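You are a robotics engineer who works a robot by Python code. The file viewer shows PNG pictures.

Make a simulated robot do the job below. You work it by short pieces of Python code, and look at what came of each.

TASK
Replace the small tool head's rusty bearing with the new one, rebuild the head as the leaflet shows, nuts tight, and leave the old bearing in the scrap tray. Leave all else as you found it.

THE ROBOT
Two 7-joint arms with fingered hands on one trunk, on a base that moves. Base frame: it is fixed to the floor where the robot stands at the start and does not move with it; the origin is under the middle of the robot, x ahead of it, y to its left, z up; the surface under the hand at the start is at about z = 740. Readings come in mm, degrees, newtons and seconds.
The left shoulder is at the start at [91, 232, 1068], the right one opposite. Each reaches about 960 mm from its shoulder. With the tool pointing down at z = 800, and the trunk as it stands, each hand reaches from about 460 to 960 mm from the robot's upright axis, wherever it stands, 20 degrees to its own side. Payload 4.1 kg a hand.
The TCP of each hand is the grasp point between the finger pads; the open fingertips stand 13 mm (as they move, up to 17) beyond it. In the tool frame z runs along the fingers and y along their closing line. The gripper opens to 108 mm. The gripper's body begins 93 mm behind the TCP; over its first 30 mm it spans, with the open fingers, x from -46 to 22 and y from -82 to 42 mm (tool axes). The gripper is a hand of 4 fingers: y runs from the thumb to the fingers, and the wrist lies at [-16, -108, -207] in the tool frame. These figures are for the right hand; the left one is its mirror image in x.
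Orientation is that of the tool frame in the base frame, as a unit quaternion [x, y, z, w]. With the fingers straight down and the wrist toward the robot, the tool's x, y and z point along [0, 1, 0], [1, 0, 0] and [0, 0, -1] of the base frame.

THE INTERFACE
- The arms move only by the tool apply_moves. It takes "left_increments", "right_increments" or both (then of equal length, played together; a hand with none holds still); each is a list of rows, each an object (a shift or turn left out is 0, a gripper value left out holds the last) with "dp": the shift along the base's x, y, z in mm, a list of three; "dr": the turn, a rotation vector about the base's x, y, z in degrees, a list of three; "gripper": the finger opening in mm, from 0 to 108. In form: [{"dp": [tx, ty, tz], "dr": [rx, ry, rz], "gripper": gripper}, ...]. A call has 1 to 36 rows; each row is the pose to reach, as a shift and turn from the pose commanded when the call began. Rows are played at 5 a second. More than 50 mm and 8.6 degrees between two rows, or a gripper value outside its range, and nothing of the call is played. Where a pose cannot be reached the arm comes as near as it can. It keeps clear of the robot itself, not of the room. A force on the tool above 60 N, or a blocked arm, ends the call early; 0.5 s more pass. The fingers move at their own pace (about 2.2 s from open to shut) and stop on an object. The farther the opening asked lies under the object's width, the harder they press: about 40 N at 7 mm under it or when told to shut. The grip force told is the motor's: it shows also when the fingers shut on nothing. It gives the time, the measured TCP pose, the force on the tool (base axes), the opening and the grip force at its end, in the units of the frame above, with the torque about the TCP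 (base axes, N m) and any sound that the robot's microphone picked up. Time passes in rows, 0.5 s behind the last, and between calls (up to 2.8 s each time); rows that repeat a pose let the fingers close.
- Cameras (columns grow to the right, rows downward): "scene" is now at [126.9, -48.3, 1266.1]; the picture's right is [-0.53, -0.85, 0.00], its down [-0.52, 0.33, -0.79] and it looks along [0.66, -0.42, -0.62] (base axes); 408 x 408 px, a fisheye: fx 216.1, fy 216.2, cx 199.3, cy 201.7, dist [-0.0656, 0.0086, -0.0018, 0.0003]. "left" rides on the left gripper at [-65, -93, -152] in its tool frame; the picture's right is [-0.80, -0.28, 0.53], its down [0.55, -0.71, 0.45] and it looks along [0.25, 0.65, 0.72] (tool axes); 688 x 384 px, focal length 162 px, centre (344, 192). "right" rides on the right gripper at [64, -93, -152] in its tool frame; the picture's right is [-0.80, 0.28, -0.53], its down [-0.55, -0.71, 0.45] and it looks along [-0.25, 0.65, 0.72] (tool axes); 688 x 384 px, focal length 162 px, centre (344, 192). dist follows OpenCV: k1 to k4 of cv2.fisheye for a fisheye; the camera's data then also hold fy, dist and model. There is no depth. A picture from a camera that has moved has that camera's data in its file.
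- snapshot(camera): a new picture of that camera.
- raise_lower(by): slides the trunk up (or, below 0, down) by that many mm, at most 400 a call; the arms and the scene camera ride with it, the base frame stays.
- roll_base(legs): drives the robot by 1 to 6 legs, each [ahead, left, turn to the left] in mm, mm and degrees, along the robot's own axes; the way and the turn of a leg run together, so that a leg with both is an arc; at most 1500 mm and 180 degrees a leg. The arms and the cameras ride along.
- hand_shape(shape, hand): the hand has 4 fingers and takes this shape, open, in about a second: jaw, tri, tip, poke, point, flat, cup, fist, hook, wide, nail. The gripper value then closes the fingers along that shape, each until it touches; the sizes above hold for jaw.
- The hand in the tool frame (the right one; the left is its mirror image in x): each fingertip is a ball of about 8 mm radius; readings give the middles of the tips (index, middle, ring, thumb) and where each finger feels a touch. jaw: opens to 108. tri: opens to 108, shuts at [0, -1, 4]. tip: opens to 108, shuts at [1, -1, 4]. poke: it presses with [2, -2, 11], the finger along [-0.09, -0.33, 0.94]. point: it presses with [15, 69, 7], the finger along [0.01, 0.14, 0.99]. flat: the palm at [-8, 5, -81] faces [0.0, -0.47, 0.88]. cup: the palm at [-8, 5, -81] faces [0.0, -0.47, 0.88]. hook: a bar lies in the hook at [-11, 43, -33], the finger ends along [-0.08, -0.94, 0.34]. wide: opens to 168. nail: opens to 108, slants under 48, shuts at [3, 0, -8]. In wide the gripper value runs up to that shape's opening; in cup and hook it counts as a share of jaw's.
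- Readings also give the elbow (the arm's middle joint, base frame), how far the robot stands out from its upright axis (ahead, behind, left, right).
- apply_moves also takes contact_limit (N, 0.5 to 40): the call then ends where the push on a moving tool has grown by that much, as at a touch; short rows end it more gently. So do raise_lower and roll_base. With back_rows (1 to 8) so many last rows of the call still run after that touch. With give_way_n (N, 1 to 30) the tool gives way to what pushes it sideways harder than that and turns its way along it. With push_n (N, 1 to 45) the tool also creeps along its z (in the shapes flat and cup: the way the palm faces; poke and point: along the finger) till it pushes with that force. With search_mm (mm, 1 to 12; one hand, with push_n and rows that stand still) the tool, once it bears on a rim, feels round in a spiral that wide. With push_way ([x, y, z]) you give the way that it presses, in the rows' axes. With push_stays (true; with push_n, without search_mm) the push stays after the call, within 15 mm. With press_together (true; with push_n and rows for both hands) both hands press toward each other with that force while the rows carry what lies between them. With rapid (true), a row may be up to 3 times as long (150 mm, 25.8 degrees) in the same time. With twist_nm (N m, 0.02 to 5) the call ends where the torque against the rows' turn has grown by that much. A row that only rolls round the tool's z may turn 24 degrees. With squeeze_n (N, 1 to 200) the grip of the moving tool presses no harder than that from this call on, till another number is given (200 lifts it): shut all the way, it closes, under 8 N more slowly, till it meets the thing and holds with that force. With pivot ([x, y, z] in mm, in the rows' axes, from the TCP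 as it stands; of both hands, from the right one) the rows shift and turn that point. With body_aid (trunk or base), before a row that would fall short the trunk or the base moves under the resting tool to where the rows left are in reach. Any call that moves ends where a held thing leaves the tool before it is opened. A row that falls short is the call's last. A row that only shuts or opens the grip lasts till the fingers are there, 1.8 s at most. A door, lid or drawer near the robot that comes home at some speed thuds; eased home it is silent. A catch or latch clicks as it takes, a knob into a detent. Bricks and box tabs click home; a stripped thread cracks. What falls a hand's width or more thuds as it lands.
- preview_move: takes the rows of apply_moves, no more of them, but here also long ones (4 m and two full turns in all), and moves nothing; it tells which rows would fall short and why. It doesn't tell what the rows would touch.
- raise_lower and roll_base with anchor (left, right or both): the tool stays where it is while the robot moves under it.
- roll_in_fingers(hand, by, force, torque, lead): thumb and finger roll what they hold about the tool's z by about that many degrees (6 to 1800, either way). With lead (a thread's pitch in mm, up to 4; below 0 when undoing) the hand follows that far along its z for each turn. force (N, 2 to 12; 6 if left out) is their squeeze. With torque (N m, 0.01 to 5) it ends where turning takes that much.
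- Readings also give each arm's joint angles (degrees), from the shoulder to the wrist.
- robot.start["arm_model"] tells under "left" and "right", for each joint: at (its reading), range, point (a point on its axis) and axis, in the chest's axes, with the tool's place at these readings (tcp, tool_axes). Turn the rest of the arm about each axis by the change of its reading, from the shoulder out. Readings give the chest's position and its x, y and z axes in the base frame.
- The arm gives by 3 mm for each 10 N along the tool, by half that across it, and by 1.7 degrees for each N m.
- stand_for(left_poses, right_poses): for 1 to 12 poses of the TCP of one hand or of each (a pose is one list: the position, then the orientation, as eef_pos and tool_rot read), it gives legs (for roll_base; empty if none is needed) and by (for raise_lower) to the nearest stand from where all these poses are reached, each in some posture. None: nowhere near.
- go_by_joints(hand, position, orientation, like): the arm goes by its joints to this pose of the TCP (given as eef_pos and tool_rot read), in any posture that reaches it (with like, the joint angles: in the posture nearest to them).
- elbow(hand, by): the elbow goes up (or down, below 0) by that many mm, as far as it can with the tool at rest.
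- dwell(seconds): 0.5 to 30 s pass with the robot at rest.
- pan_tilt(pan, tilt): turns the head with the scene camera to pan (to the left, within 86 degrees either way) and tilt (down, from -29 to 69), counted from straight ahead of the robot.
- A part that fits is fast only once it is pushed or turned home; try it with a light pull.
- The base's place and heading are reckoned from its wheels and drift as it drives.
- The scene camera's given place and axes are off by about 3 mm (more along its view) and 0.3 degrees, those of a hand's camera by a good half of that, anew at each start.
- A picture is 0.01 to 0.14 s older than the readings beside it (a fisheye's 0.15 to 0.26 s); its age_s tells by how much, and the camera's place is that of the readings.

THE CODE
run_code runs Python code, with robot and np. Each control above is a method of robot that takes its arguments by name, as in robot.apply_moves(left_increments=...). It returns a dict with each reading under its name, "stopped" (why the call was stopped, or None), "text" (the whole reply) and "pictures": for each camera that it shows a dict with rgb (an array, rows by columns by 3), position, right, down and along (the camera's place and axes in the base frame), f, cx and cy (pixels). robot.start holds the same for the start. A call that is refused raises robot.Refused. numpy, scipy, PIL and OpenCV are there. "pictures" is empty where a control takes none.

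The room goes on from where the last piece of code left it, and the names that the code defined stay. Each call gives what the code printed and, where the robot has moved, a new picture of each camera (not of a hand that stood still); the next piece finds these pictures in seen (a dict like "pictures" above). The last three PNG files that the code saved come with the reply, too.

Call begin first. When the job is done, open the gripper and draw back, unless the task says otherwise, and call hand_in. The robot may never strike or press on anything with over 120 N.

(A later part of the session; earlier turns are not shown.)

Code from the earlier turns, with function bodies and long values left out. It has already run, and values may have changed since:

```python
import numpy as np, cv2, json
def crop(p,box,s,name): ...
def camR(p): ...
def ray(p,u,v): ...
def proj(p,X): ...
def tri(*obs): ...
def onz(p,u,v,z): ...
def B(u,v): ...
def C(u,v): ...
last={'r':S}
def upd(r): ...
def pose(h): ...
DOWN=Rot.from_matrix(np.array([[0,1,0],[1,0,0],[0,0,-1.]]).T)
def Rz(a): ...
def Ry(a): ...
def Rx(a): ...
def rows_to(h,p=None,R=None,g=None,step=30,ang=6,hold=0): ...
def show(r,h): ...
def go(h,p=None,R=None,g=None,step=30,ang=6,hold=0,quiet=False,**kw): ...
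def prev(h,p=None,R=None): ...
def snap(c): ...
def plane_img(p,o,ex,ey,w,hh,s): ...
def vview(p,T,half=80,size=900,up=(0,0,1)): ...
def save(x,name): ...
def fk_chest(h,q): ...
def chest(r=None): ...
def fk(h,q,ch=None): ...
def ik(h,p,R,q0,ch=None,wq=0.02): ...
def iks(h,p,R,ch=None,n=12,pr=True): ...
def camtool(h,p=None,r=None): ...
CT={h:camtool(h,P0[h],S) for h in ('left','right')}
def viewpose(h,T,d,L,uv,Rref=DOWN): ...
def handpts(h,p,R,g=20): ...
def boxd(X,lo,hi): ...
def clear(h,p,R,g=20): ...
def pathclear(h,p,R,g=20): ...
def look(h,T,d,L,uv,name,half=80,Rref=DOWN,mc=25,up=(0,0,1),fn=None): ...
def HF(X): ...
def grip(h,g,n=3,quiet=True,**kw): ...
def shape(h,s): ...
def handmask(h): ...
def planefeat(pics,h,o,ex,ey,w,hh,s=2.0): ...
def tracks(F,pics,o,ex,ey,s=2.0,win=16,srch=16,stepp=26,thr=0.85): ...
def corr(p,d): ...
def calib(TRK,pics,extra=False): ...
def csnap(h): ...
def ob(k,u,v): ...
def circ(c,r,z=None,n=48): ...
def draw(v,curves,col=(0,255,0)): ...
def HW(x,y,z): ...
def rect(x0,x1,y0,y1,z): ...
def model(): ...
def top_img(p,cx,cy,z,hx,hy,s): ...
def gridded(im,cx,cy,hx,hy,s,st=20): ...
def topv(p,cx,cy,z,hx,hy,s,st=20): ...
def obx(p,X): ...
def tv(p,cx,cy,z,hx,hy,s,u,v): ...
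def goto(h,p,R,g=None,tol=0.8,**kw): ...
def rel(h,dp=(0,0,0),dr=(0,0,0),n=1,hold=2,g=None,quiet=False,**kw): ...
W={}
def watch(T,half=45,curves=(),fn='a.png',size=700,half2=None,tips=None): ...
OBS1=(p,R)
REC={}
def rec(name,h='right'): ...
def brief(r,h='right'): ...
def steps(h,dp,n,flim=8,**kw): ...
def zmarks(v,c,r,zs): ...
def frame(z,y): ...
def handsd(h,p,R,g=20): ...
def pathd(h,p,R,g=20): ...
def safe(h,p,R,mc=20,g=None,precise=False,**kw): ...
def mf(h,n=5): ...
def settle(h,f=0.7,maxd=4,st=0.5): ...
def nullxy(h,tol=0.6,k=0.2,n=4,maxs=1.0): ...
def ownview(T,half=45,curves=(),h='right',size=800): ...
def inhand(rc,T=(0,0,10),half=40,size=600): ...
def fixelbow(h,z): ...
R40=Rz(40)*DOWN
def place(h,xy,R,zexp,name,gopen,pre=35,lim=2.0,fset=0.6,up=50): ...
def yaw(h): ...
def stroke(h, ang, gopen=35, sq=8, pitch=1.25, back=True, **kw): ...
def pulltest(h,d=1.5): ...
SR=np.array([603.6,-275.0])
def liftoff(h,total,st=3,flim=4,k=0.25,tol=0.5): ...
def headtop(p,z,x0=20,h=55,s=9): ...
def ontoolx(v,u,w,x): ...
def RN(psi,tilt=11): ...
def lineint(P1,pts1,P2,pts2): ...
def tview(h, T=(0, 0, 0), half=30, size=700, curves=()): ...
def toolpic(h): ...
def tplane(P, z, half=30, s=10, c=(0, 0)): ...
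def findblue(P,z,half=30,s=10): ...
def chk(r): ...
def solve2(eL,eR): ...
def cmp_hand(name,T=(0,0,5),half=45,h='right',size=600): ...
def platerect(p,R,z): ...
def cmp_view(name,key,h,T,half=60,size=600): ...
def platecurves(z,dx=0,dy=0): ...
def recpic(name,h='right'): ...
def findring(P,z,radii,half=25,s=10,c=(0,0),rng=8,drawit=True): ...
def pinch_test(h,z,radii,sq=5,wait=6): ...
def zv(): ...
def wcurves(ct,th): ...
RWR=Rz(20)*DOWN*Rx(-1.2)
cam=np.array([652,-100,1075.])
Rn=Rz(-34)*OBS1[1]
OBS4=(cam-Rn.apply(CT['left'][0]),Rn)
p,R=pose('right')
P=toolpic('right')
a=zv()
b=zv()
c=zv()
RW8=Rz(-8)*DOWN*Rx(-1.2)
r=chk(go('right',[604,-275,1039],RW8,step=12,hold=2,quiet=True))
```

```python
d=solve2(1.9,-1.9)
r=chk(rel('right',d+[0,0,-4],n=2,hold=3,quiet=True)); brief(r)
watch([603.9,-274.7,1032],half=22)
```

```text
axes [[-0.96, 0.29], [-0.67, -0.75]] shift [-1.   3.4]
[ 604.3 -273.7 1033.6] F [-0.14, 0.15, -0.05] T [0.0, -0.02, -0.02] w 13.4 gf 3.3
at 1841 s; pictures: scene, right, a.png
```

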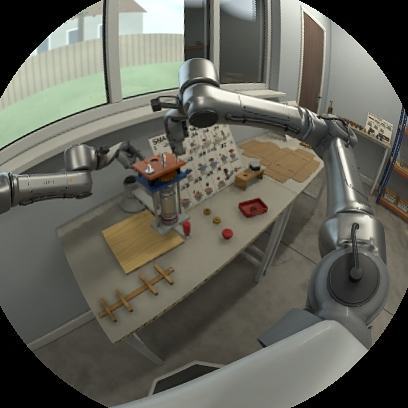

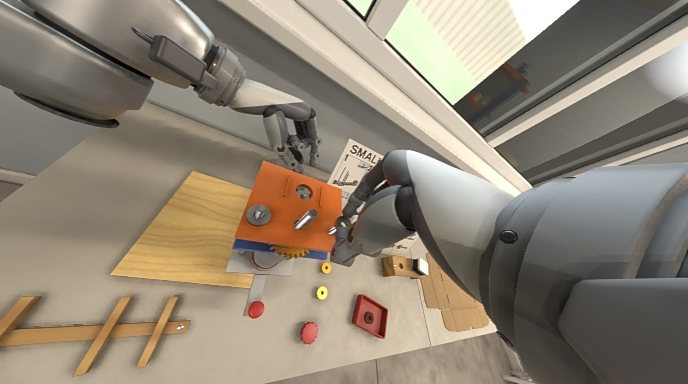

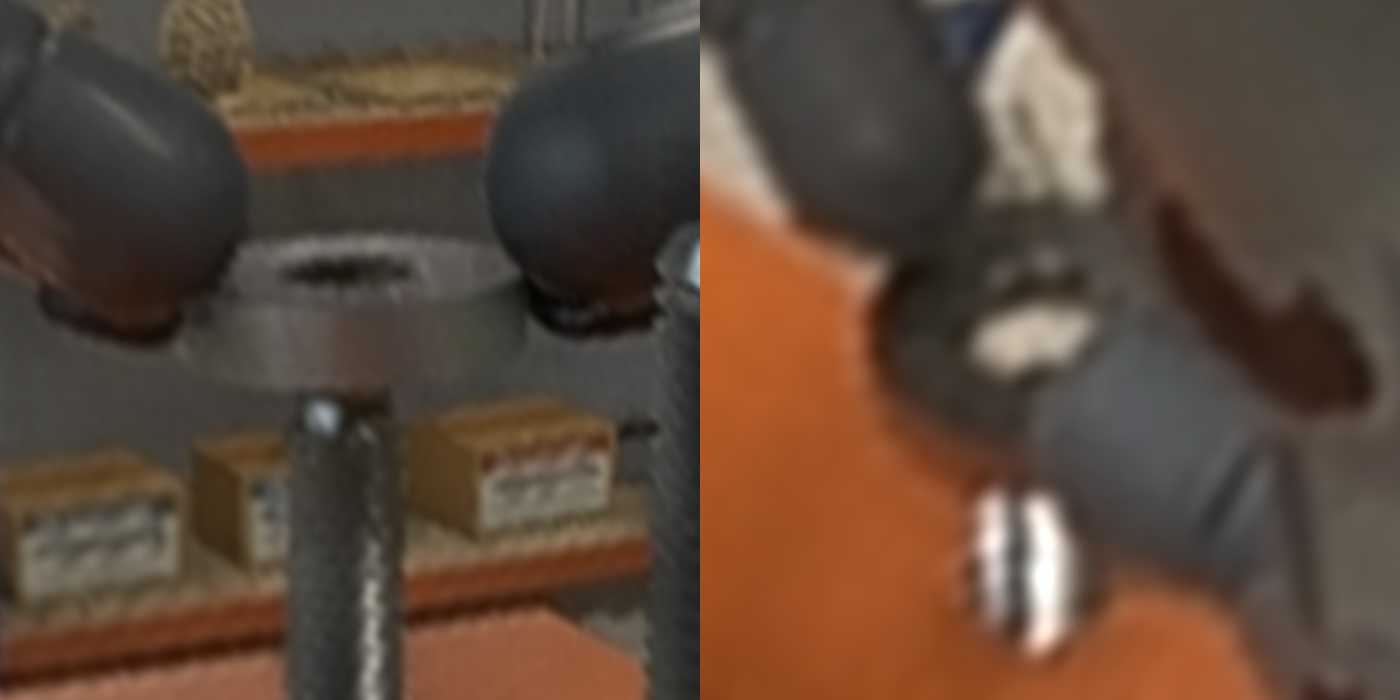

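```python
d=solve2(-0.5,-0.1)
r=chk(rel('right',d,n=1,hold=1,quiet=True))
r=rel('right',(0,0,-10),n=10,hold=2,contact_limit=1.8,quiet=True); brief(r); print(r.get('right_touch'))
watch([603.9,-274.7,1026],half=22)
```

```text
axes [[-0.96, 0.29], [-0.68, -0.74]] shift [ 0.4 -0.3]
[ 603.8 -274.  1025.9] F [-0.24, 0.11, 0.05] T [0.04, 0.03, 0.01] w 13.5 gf 2.6  
[[1.5, 10.8, 0.3], None, None, [-2.2, -8.8, -0.2]]
at 1845 s; pictures: scene, right, a.png
```

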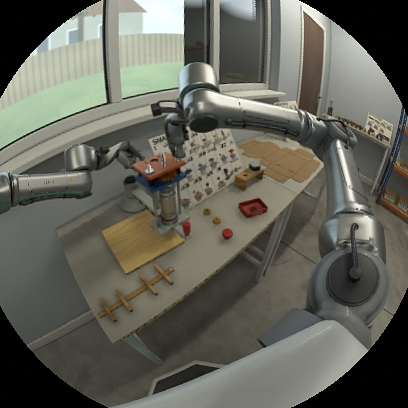

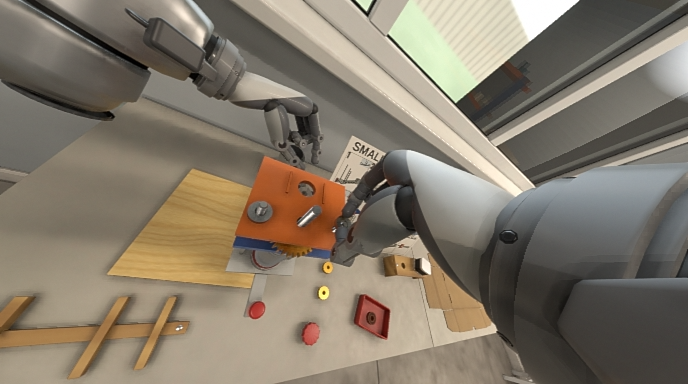

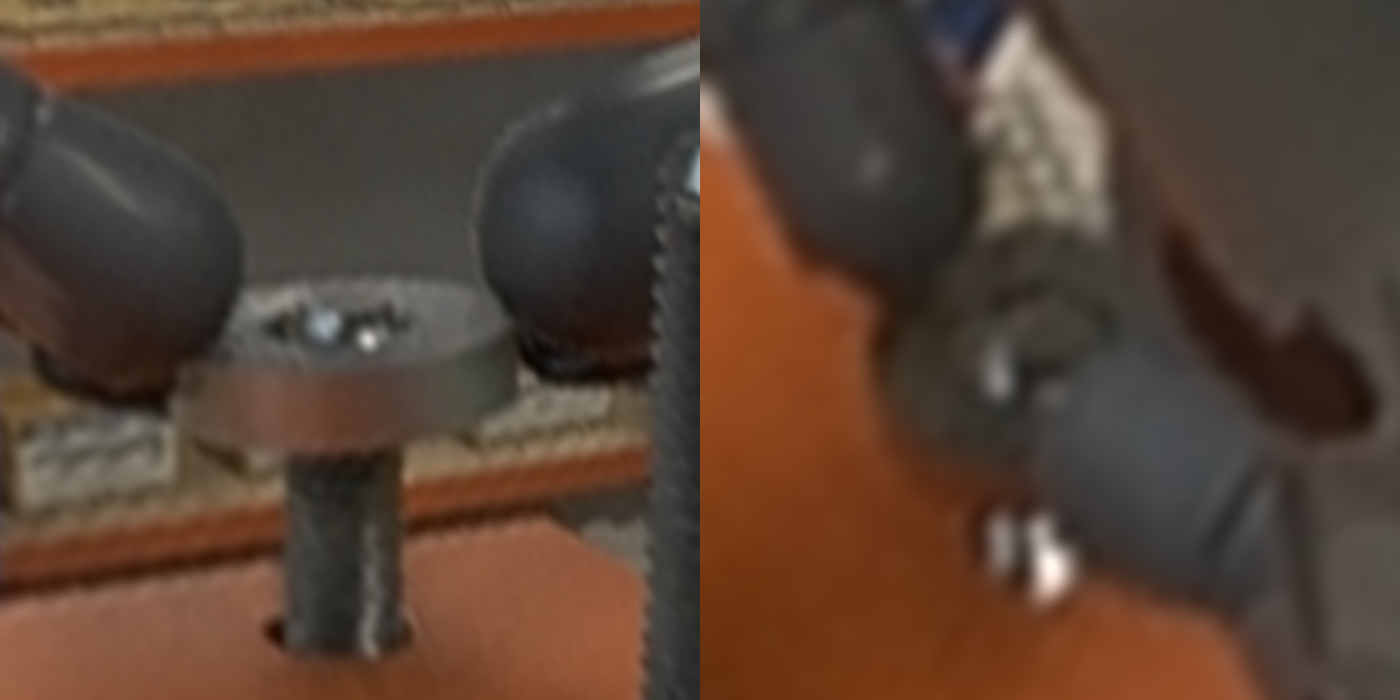

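```python
r=rel('right',(0,0,-15),n=10,hold=2,contact_limit=2.2,quiet=True); brief(r); print(r.get('right_touch'))
assert pose('right')[0][2]<1014
r=grip('right',28,n=5); brief(r)
r=rel('right',(0,0,30),n=5,hold=1,contact_limit=2.5,quiet=True); brief(r); chk(r)
r=rel('right',(0,0,35),n=3,hold=1,quiet=True); chk(r)
watch([600,-255,1012],half=40,half2=60)
for k in ('nutR_seat','nutR_table','nutL_seat','nutL_free','nutL_table'):
    q=REC[k]['r']; print(k,q['right_eef_pos'],(REC[k]['R']*DOWN.inv()).as_rotvec(degrees=True),q.get('right_touch'),q['right_fingertips'][0],q['right_fingertips'][3],q['right_gripper_width'],q['right_gripper_force'],q['right_joint angles'])
save(np.hstack([tplane(recpic(k),-1,25,8) for k in ('nutR_seat','nutR_table','nutL_seat','nutL_free','nutL_table')]),'b.png')
```

```text
[ 603.4 -274.2 1009.4] F [-0.09, -0.04, -0.14] T [0.02, 0.0, 0.02] w 13.5 gf 3.5  
[[1.3, 11.6, 0.3], None, None, [-2.2, -10.9, -1.4]]
[ 603.4 -274.1 1009.5] F [-0.06, 0.01, -0.17] T [-0.03, 0.02, 0.01] w 26.4 gf 0.1  
[ 604.6 -273.4 1040.6] F [-0.3, 0.3, -0.1] T [0.02, 0.01, 0.01] w 26.4 gf 0.0  
nutR_seat [603.8, -275.5, 1024.1] [ 0.2 -0.2 20.6] [[3.2, 14.3, 3.9], None, None, [-1.1, -12.7, 2.8]] [2.4, 18.4, 3.7] [-0.5, -17.3, 3.0] 22.9 24.6 [71.4, 80.2, -43.8, 123.3, 83.8, -76.0, 42.1]
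nutR_table [566.8, -400.2, 752.6] [ 0.2 -0.2 39.8] [[1.2, 15.3, 7.2], None, None, [-0.8, -12.8, 3.1]] [-0.3, 17.8, 5.0] [-1.1, -20.4, 3.3] 20.2 9.6 [46.6, 92.0, -62.8, 119.1, 86.9, -33.3, -0.4]
nutL_seat [588.3, -188.3, 1024.0] [ -0.3   0.  -29.7] [[-0.3, 12.1, 3.0], None, None, [0.2, -14.2, 1.7]] [-0.6, 17.7, 4.5] [-0.6, -19.5, 3.3] 21.8 14.9 [103.0, 66.0, -75.9, 127.6, 79.6, -100.4, 110.2]
nutL_free [588.2, -186.9, 1047.7] [-0.2 -0.2 66.2] [[0.7, 12.5, 4.3], None, None, [-1.3, -14.3, 2.6]] [1.1, 18.0, 4.2] [-0.9, -20.1, 3.2] 22.7 8.0 [99.8, 77.1, -70.5, 111.4, 120.2, -62.5, -8.6]
nutL_table [629.1, -395.7, 752.4] [-0.1  0.2 40.1] [[1.0, 13.8, 6.0], None, None, [-1.2, -13.2, 3.0]] [1.1, 18.0, 4.2] [-0.9, -20.1, 3.2] 23.8 8.2 [49.6, 82.5, -60.0, 107.8, 89.2, -40.3, -5.0]
at 1852 s; pictures: scene, right, a.png, b.png
```

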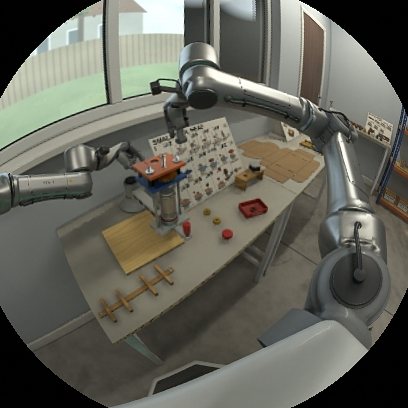

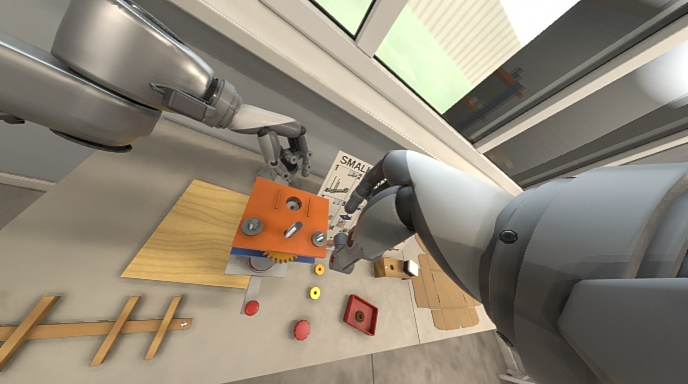

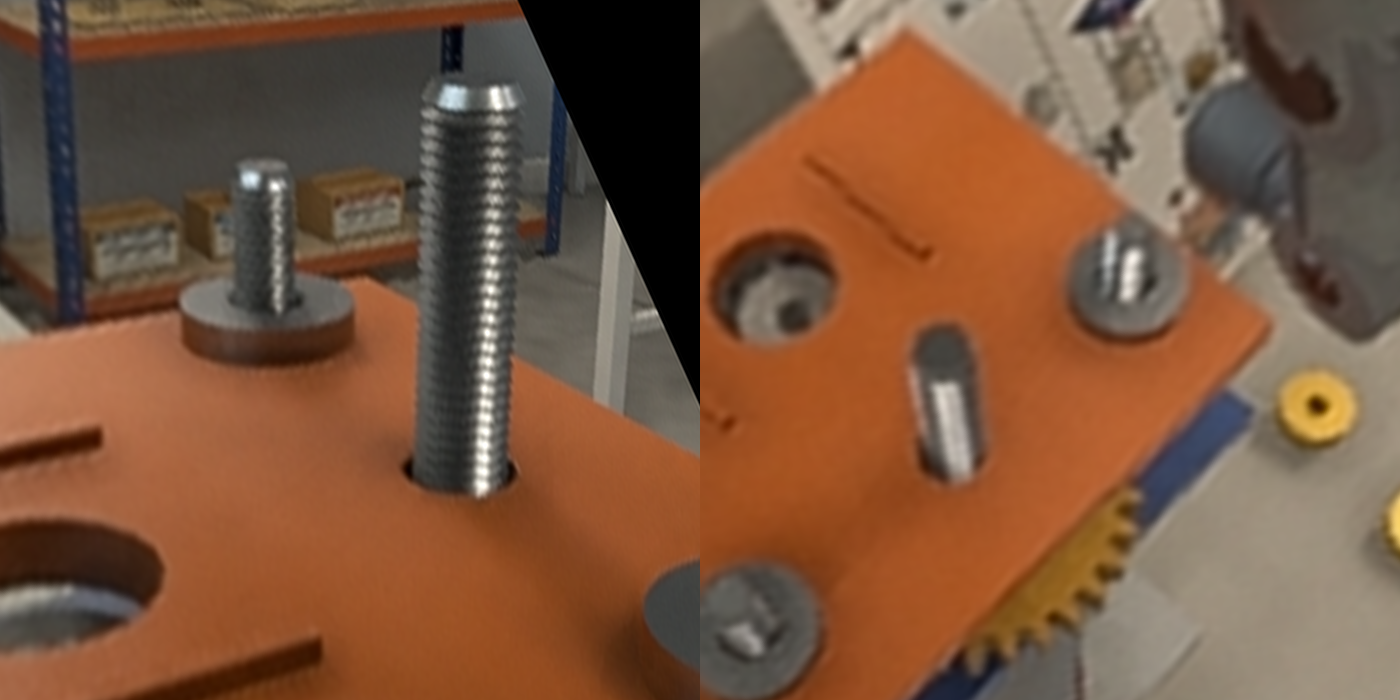

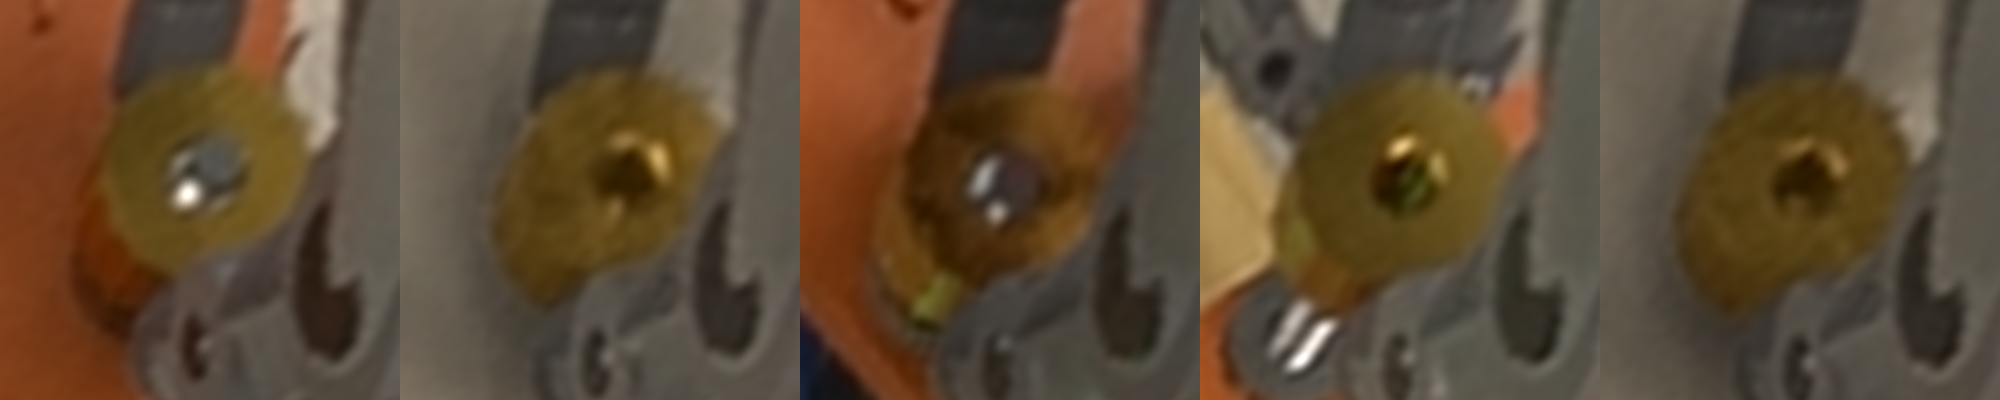

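```python
safe('right',[585,-400,1060],R40,mc=5)
shape('right','tip'); grip('right',38,n=4)
safe('right',[566.6,-399.3,800],R40,mc=5)
goto('right',[566.6,-399.3,768],R40)
r=rel('right',(0,0,-14),n=7,hold=3,contact_limit=2,quiet=True); brief(r); print(r.get('right_touch'),r['right_fingertips'])
P=toolpic('right'); z=pose('right')[0][2]-755.5
c,im=findring(P,z,(13.3,4),rng=6); print(z,c)
for k in ('nutL_table','nutL_free'): print(findring(recpic(k),-3,(13.3,4),rng=6)[0])
save(np.hstack([im,findring(recpic('nutL_table'),-3,(13.3,4),rng=6)[1]]),'a.png')
```

```text
right pos [ 587.2 -398.4 1061.3] rv [-0.2 -0.3 39.9] F [0.8, 0.2, 0.4] T [0.0, 0.01, 0.0] w 26.4 gf 0.1 stop None t 1854.2
    right joints allow a turn about the tool's z of: [190.0, -90.0]
right pos [ 564.8 -399.3  797.5] rv [ 0.3  0.2 39.9] F [0.2, 0.7, -0.7] T [0.0, -0.04, 0.0] w 39.5 gf 0.2 stop None t 1860.4
    right joints allow a turn about the tool's z of: [150.0, -180.0]
right pos [ 565.3 -399.6  768. ] rv [ 0.2 -0.2 40.1] F [0.0, -0.4, -0.5] T [0.0, 0.02, 0.03] w 39.5 gf 0.0 stop None t 1863.0
    left_mean force: [0.27, -0.16, 0.12] | right_mean force: [-0.05, 0.46, 0.09] | right joints allow a turn about the tool's z of: [150.0, -180.0]
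[ 565.4 -399.4  754.2] F [-0.06, 0.06, -0.23] T [-0.02, 0.02, 0.0] w 39.5 gf 0.1  
None [[-0.7, 25.9, 4.2], [-9.1, -5.1, -51.2], [-26.6, -7.5, -58.9], [-1.7, -27.3, 3.0]]
-1.2999999999999545 [-2.   4.4]
[0.2 0.6]
[0.2 0.6]
at 1865 s; pictures: scene, right, a.png
```

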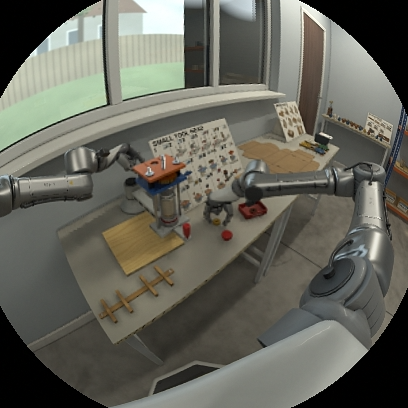

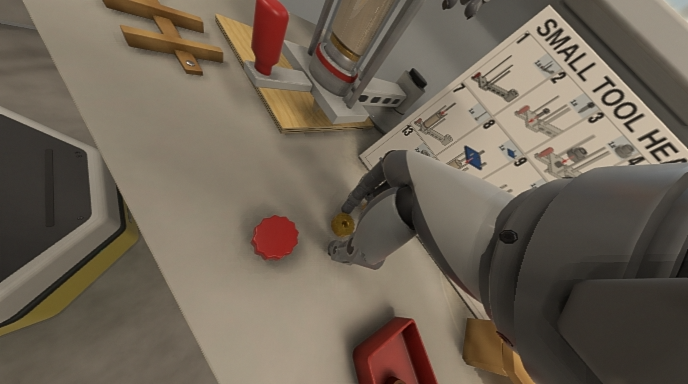

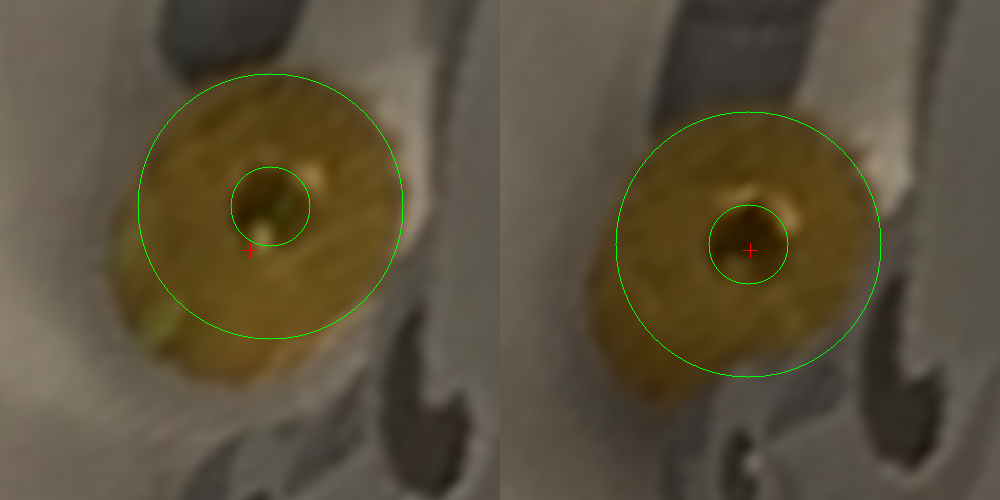

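```python
p,R=pose('right')
r=rel('right',R.apply([-2.1,3.8,0])+[0,0,-0.6],n=2,hold=3,contact_limit=2,quiet=True); brief(r); print(r.get('right_touch'))
P=toolpic('right'); c,im=findring(P,-2.3,(13.3,4),rng=6); print(c)
assert np.linalg.norm(c-[0.2,0.6])<1.6
r=grip('right',0,n=6,squeeze_n=8); brief(r); print(r.get('right_touch'))
r=rel('right',(0,0,8),n=2,hold=3,quiet=True); brief(r); print(r.get('right_touch'))
P=toolpic('right'); c,im2=findring(P,-2.3,(13.3,4),rng=6); print(c)
save(np.hstack([im,im2,tplane(recpic('nutL_free'),-2.3,25)]),'a.png')
```

```text
[ 568.2 -398.3  753.7] F [0.26, -0.11, -0.44] T [0.05, 0.02, -0.02] w 39.5 gf 0.0  
None
[-0.2  0.2]
[ 568.2 -398.3  753.5] F [-0.15, -0.16, 0.15] T [0.0, -0.05, 0.0] w 24.6 gf 8.3  
[[0.6, 13.3, 4.2], None, None, [-1.5, -13.7, 3.6]]
[ 569.6 -398.8  761.4] F [-0.11, -0.14, -0.82] T [0.01, 0.01, -0.02] w 24.2 gf 7.3  
[[0.4, 12.8, 4.0], None, None, [-1.0, -14.3, 2.9]]
[0.  0.6]
at 1870 s; pictures: scene, right, a.png
```

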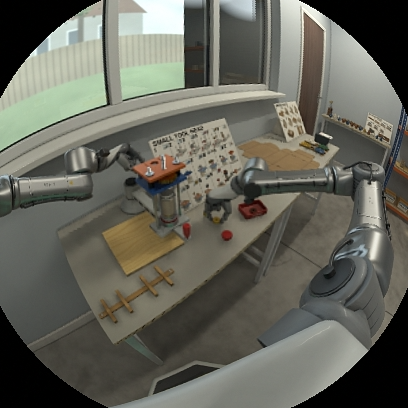

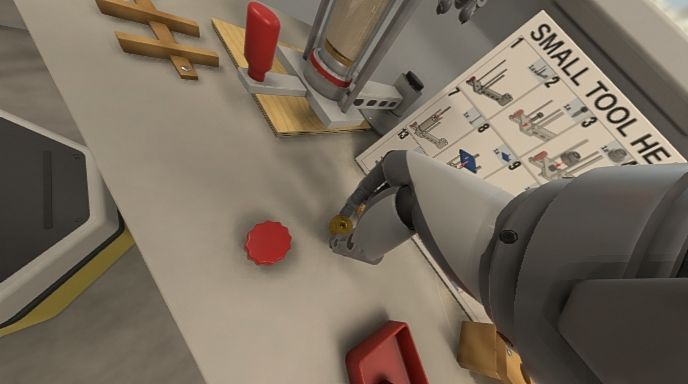

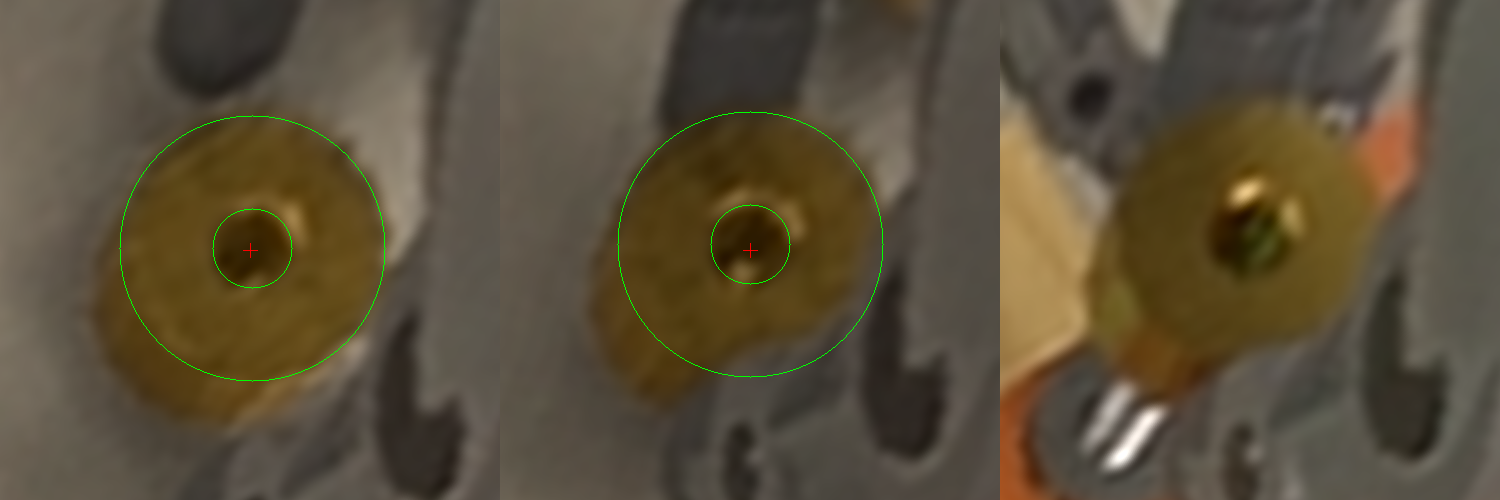

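```python
R0=Rz(0)*DOWN
chk(go('right',[572,-400,850],R40,step=18,quiet=True))
chk(go('right',[595,-380,1080],Rz(10)*DOWN,step=22,quiet=True))
chk(go('right',[603.9,-274.7,1075],R0,step=18,quiet=True))
goto('right',[603.9,-274.7,1044],R0)
watch([603.9,-274.7,1034],half=24)
print(last['r']['right_joint angles'],last['r']['right_elbow'])
for a in (66,-30): prev('right',[603.9,-274.7,1026],Rz(a)*DOWN); print(handsd('right',[603.9,-274.7,1026],Rz(a)*DOWN,35))
```

```text
right pos [ 604.6 -274.9 1044. ] rv [ 0.1  0.1 -0.3] F [-0.6, 0.5, -0.3] T [-0.04, 0.0, 0.01] w 24.2 gf 8.1 stop None t 1876.8
    left_mean force: [-0.05, -0.06, 0.11] | right_mean force: [0.41, 0.04, -0.96] | right_touch: [[0.2, 13.3, 4.0], -, -, [-1.4, -14.5, 2.8]] | right joints allow a turn about the tool's z of: [150.0, -210.0]
[75.2, 77.3, -47.1, 126.2, 74.9, -87.8, 66.1] [297.1, -553.1, 1136.8]
every row is in reach
right fingertips at the last pose, as now bent (base frame): [[611.0, -258.0, 1023.0], [611.0, -281.0, 1090.0], [627.0, -289.0, 1098.0], [597.0, -293.0, 1024.0]]
98.59882441916622
every row is in reach
right fingertips at the last pose, as now bent (base frame): [[619.0, -283.0, 1023.0], [597.0, -280.0, 1090.0], [587.0, -295.0, 1098.0], [586.0, -265.0, 1024.0]]
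114.49202632753841
at 1877 s; pictures: scene, right, a.png
```

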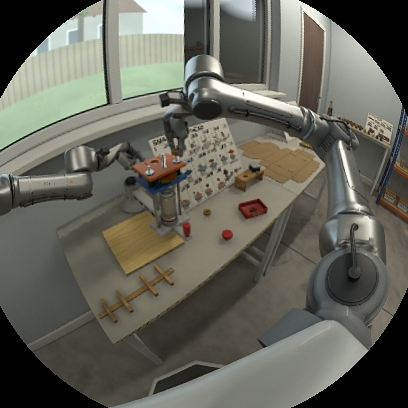

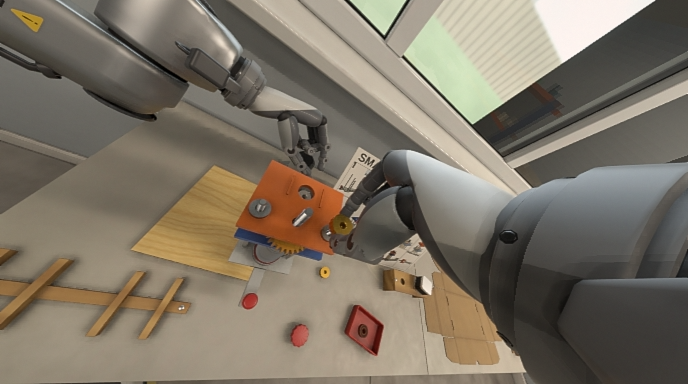

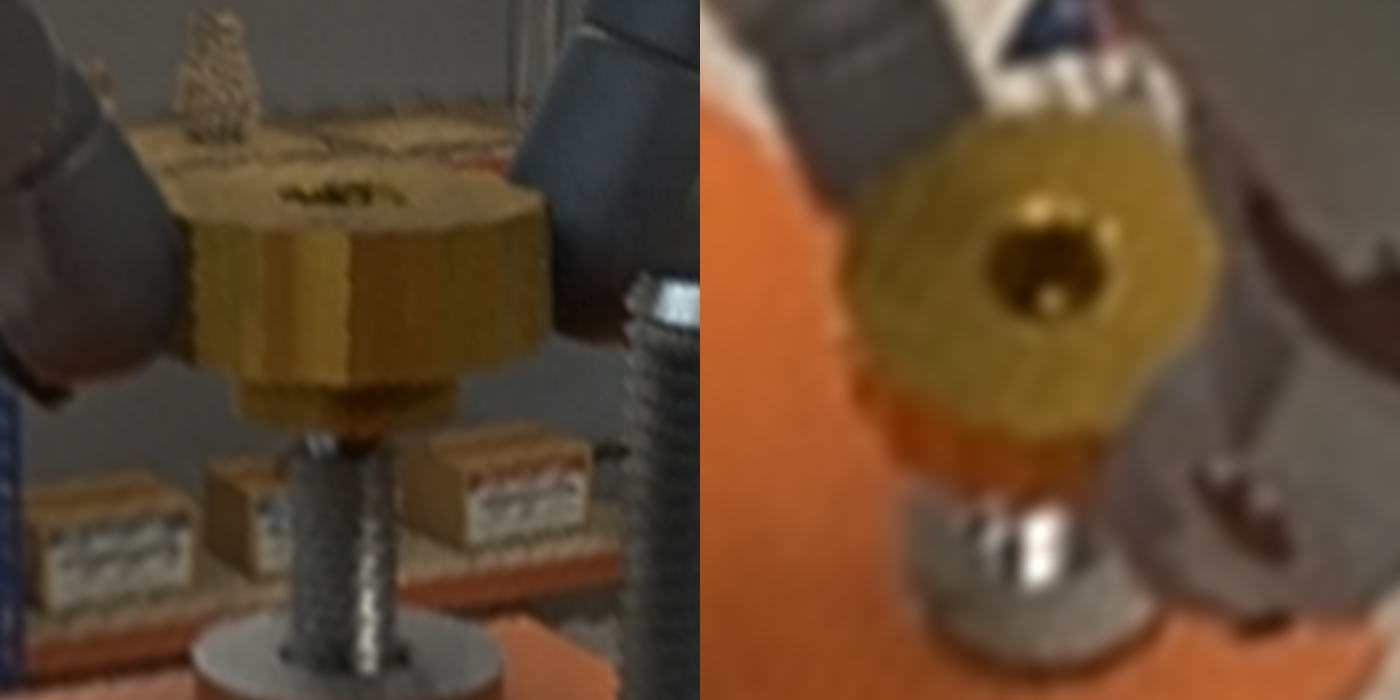

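```python
d=solve2(-0.25,-1.1)
r=chk(rel('right',d,n=1,hold=2,quiet=True))
r=rel('right',(0,0,-17),n=17,hold=3,contact_limit=2.0,quiet=True); brief(r); print(r.get('right_touch'))
print(mf('right'))
watch([603.9,-274.7,1026],half=24)
```

```text
axes [[-0.96, 0.29], [-0.59, -0.81]] shift [0.6 1. ]
[ 604.4 -274.1 1032.3] F [-1.7, -1.9, -0.5] T [-0.01, -0.01, -0.02] w 23.7 gf 7.8 stopped in row 14 (right hand): the force on the tool changed by as much as was asked; the commanded pose now lies on the row's line, as far along as the tool got 
[[0.0, 13.9, 5.2], None, None, [-0.4, -13.8, 3.3]]
[-1.  -1.6 -0.6]
at 1882 s; pictures: scene, right, a.png
```

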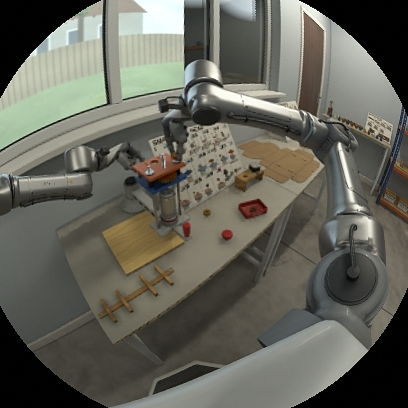

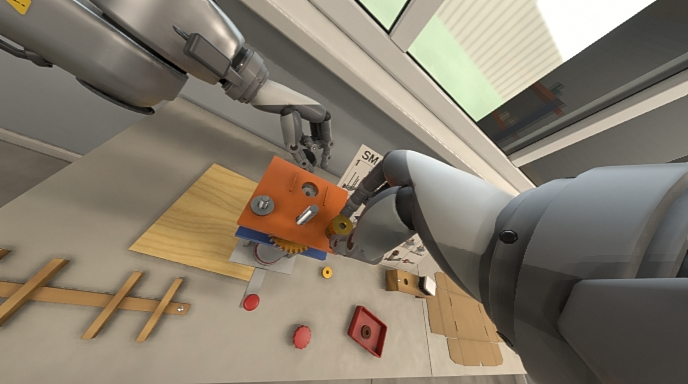

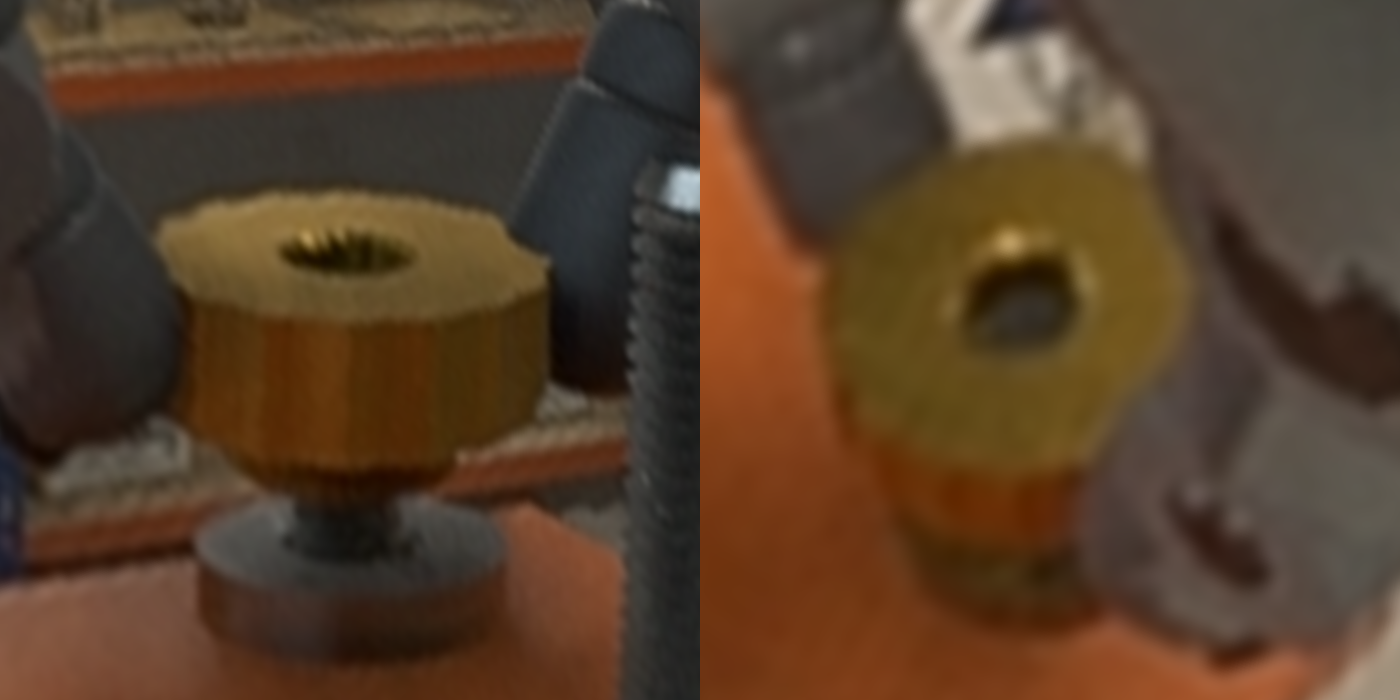

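```python
r=rel('right',(-0.5,-1.0,0),n=1,hold=1,quiet=True)
nullxy('right',tol=0.6,k=0.3,n=3)
for i in range(6):
    r=rel('right',(0,0,-0.8),n=1,hold=5,quiet=True); brief(r); F=np.array(r['right_mean force'])
    if F[2]>1.0: break
    if np.hypot(*F[:2])>0.9: rel('right',[F[0]*0.25,F[1]*0.25,0],hold=1,quiet=True)
watch([603.9,-274.7,1024],half=24)
```

```text
null [ 603.9 -274.2 1032. ] [ 0.1 -0.5 -0.2]
[ 604.7 -274.7 1031.3] F [-0.73, -0.26, -1.0] T [-0.02, -0.02, -0.02] w 23.1 gf 8.0  
[ 604.4 -274.8 1031. ] F [1.0, -0.13, -0.06] T [0.0, -0.02, 0.03] w 23.1 gf 8.4  
[ 604.6 -273.8 1029.8] F [1.06, -0.52, 2.13] T [-0.02, -0.04, 0.01] w 23.0 gf 8.1
at 1888 s; pictures: scene, a.png
```

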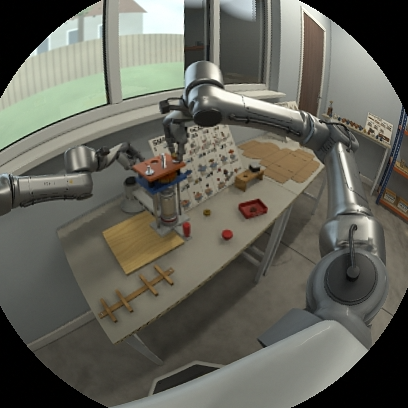

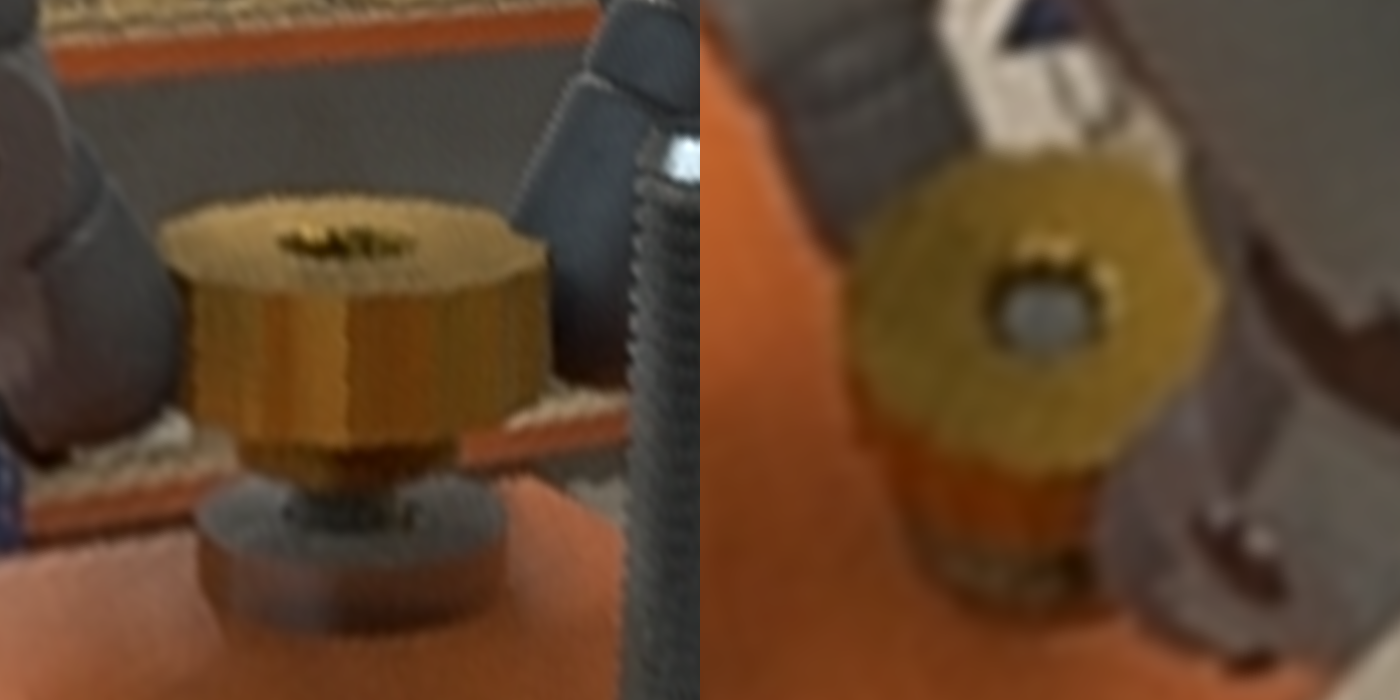

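```python
def nutview(c,z=1020,half=20): 
    W['left']=csnap('left'); v=vview(W['left'],[c[0],c[1],z],half,500); return draw(v,[circ([c[0],c[1],1025.6],13.3)])
ims=[nutview(SR)]
r=stroke('right',-30,back=False,twist_nm=0.12)
for i in range(3):
    r=stroke('right',-96,gopen=36,sq=8,twist_nm=0.12)
    if r['stopped']: break
ims.append(nutview(SR)); save(np.hstack(ims),'a.png')
print(last['r']['right_joint angles'],last['r']['right_elbow'])
```

```text
yaw -30 [ 604.7 -275.7 1030.6] F [-0.21, 0.23, 1.97] T [0.0, 0.01, 0.05] w 23.2 gf 8.0  
yaw -30 [ 606.  -275.4 1029.3] F [0.45, -1.94, 0.39] T [-0.04, -0.01, 0.02] w 22.6 gf 8.2  
yaw -30 [ 604.7 -274.9 1028.7] F [0.82, -1.57, -0.22] T [-0.01, -0.03, 0.04] w 21.5 gf 3.2  
yaw -30 [ 604.9 -274.4 1028.4] F [-0.86, -3.35, 0.32] T [-0.03, -0.03, 0.02] w 25.1 gf 7.4  
[85.4, 73.1, -61.6, 127.2, 71.4, -102.4, 99.0] [328.2, -523.1, 1161.4]
at 1935 s; pictures: scene, right, a.png
```

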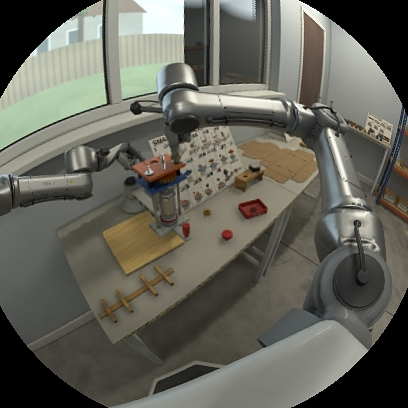

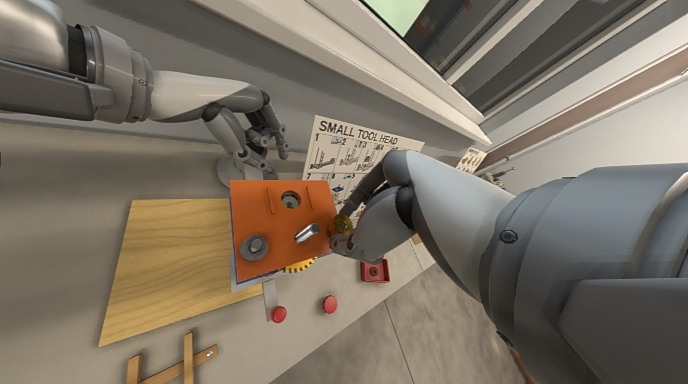

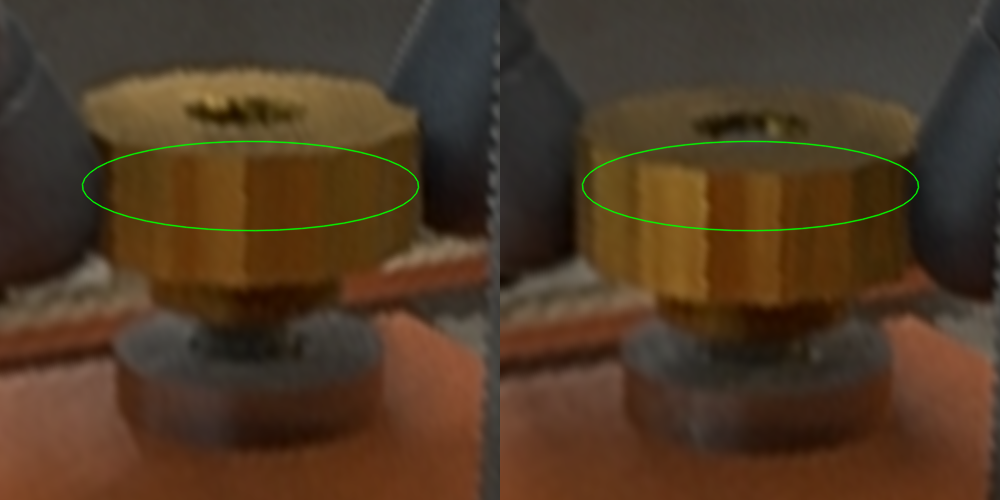

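```python
def stroke2(h,ang,comp=(0,0),gopen=36,sq=8,pitch=1.25,y0=66,stepdeg=6,**kw):
    grip(h,gopen,n=2)
    a=y0-yaw(h); f=a/abs(ang)
    r=rel(h,(-comp[0]*f,-comp[1]*f,0),(0,0,a),n=int(abs(a)/8)+1,hold=2,quiet=True)
    if r['stopped']: show(r,h); raise RuntimeError('stop')
    r=grip(h,0,n=4,squeeze_n=sq)
    for i in range(2):
        F=mf(h,4)
        if np.hypot(*F[:2])<1.0: break
        d=np.array([F[0],F[1],0])*0.2; d*=min(1,1/np.linalg.norm(d)); rel(h,d,hold=1,quiet=True)
    r=rel(h,(comp[0],comp[1],pitch*ang/360),(0,0,ang),n=int(abs(ang)/stepdeg)+1,hold=3,quiet=True,**kw)
    print('F0',F,'yaw %.0f'%yaw(h),end=' '); brief(r,h)
    return r
nullxy('right',n=2,tol=0.8)
ims=[]
for i in range(8):
    r=stroke2('right',-96,comp=(0,-0.5),sq=9,twist_nm=0.12)
    if i in (3,7): ims.append(nutview(SR))
    if r['stopped'] or np.linalg.norm(r['right_mean force'])>4.5: break
ims.append(nutview(SR)); save(np.hstack(ims),'a.png')
print(last['r']['right_joint angles'],last['r']['right_elbow'],last['r']['right_touch'])
```

```text
null [ 604.9 -274.3 1028.4] [-0.7 -3.2  0.2]
  null [ 605.1 -274.3 1028.6] [-2.1 -2.1 -0.1]
F0 [ 1.3 -1.2  0.2] yaw -30 [ 604.6 -274.9 1027.8] F [-3.21, -1.43, 0.15] T [-0.01, 0.02, 0.04] w 22.9 gf 8.6  
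F0 [-0.5  0.4  0.5] yaw -30 [ 604.1 -275.3 1027.4] F [-2.02, -2.03, 0.3] T [-0.01, 0.07, 0.03] w 21.1 gf 9.1  
F0 [0.2 0.1 0.1] yaw -30 [ 605.1 -276.5 1027.2] F [-6.46, -4.02, -0.07] T [-0.05, 0.04, 0.07] w 23.0 gf 9.0  
[87.8, 73.9, -64.8, 126.9, 71.9, -100.4, 98.8] [324.7, -522.1, 1171.5] [[2.0, 11.3, 3.5], None, None, [0.9, -16.1, 3.2]]
at 1986 s; pictures: scene, a.png
```

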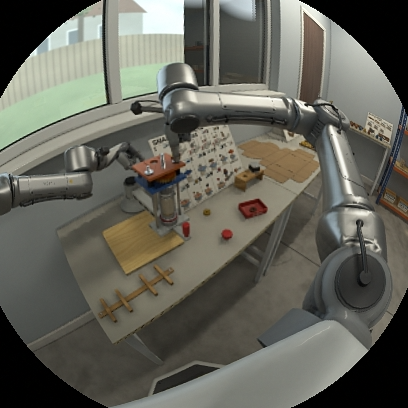

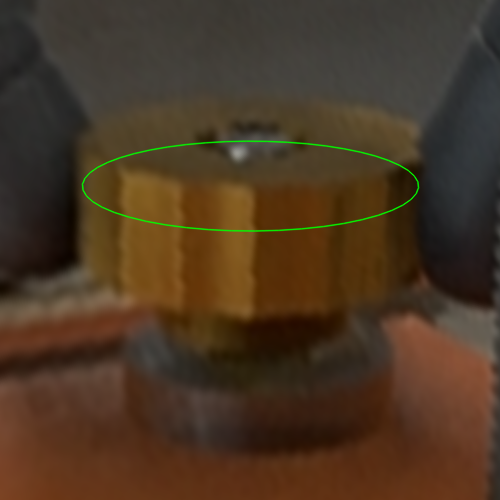

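```python
def touchmid(r,h='right'):
    t=r.get(h+'_touch')
    if not t or t[0] is None or t[3] is None: return None
    return (np.array(t[0])+np.array(t[3]))/2
ST={'c':touchmid(last['r'])}; print(ST)
def stroke3(h,ang,gopen=36,sq=9,pitch=1.25,y0=66,stepdeg=6,zt=3.5,**kw):
    grip(h,gopen,n=2)
    p,R=pose(h); c=ST['c']; a=y0-yaw(h)
    # bring the tool axis onto the nut's centre while turning back
    d=R.apply([c[0]*0.8,(c[1]+0.3)*0.8,0]); d[2]=0
    r=rel(h,d,(0,0,a),n=int(abs(a)/8)+1,hold=2,quiet=True)
    if r['stopped']: show(r,h); raise RuntimeError('stop')
    r=grip(h,0,n=4,squeeze_n=sq); cs=[touchmid(r,h)]
    for i in range(2):
        F=mf(h,4); cs.append(touchmid(last['r'],h))
        if np.hypot(*F[:2])<1.2: break
        d=np.array([F[0],F[1],0])*0.15; d*=min(1,1/np.linalg.norm(d)); cs.append(touchmid(rel(h,d,hold=1,quiet=True),h))
    c0=np.mean([c for c in cs if c is not None],0); p,R=pose(h)
    r=rel(h,(0,0,pitch*ang/360),(0,0,ang),n=int(abs(ang)/stepdeg)+1,hold=3,quiet=True,pivot=R.apply([c0[0],c0[1],0]).tolist(),**kw)
    c1=touchmid(r,h); F1=np.array(r[h+'_mean force']) if h+'_mean force' in r else np.array(r[h+'_ft_force'])
    ST['c']=(c0+c1)/2+pose(h)[1].inv().apply(F1)*0.12 if c1 is not None else c0
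    print('c',c0,c1,'F0',F,'yaw %.0f'%yaw(h),end=' '); brief(r,h)
    return r
ims=[]
for i in range(4):
    r=stroke3('right',-96,twist_nm=0.12)
    if r['stopped'] or np.linalg.norm(r['right_mean force'])>4.5: break
ims.append(nutview(SR)); save(np.hstack(ims),'a.png')
```

```text
{'c': array([ 1.4, -2.4,  3.4])}
c [ 0.2 -1.2  3.6] [-0.2 -1.4  3.6] F0 [ 0.5 -0.1  0. ] yaw -30 [ 604.6 -276.  1026.8] F [-1.69, -2.17, -0.37] T [-0.04, 0.01, 0.02] w 21.8 gf 8.8  
c [0.1 0.5 3.6] [ 0.3 -0.8  4. ] F0 [-1.   0.3  0.1] yaw -30 [ 604.6 -275.6 1026.4] F [-1.99, -1.79, -0.28] T [-0.02, 0.03, 0.03] w 23.7 gf 9.2  
c [ 0.7 -1.1  3.7] [ 0.5 -1.1  3.5] F0 [ 0.7 -0.4  0.2] yaw -30 [ 605.5 -277.1 1027.5] F [0.52, 0.46, 0.6] T [-0.03, 0.01, 0.0] w 23.3 gf 3.7  
c [-0.2 -0.5  3.4] [-0.5 -0.8  3.3] F0 [0.6 1.  0.1] yaw -30 [ 605.2 -275.8 1025.8] F [2.7, 1.99, 0.26] T [-0.02, -0.02, 0.0] w 23.1 gf 9.3
at 2040 s; pictures: scene, a.png
```

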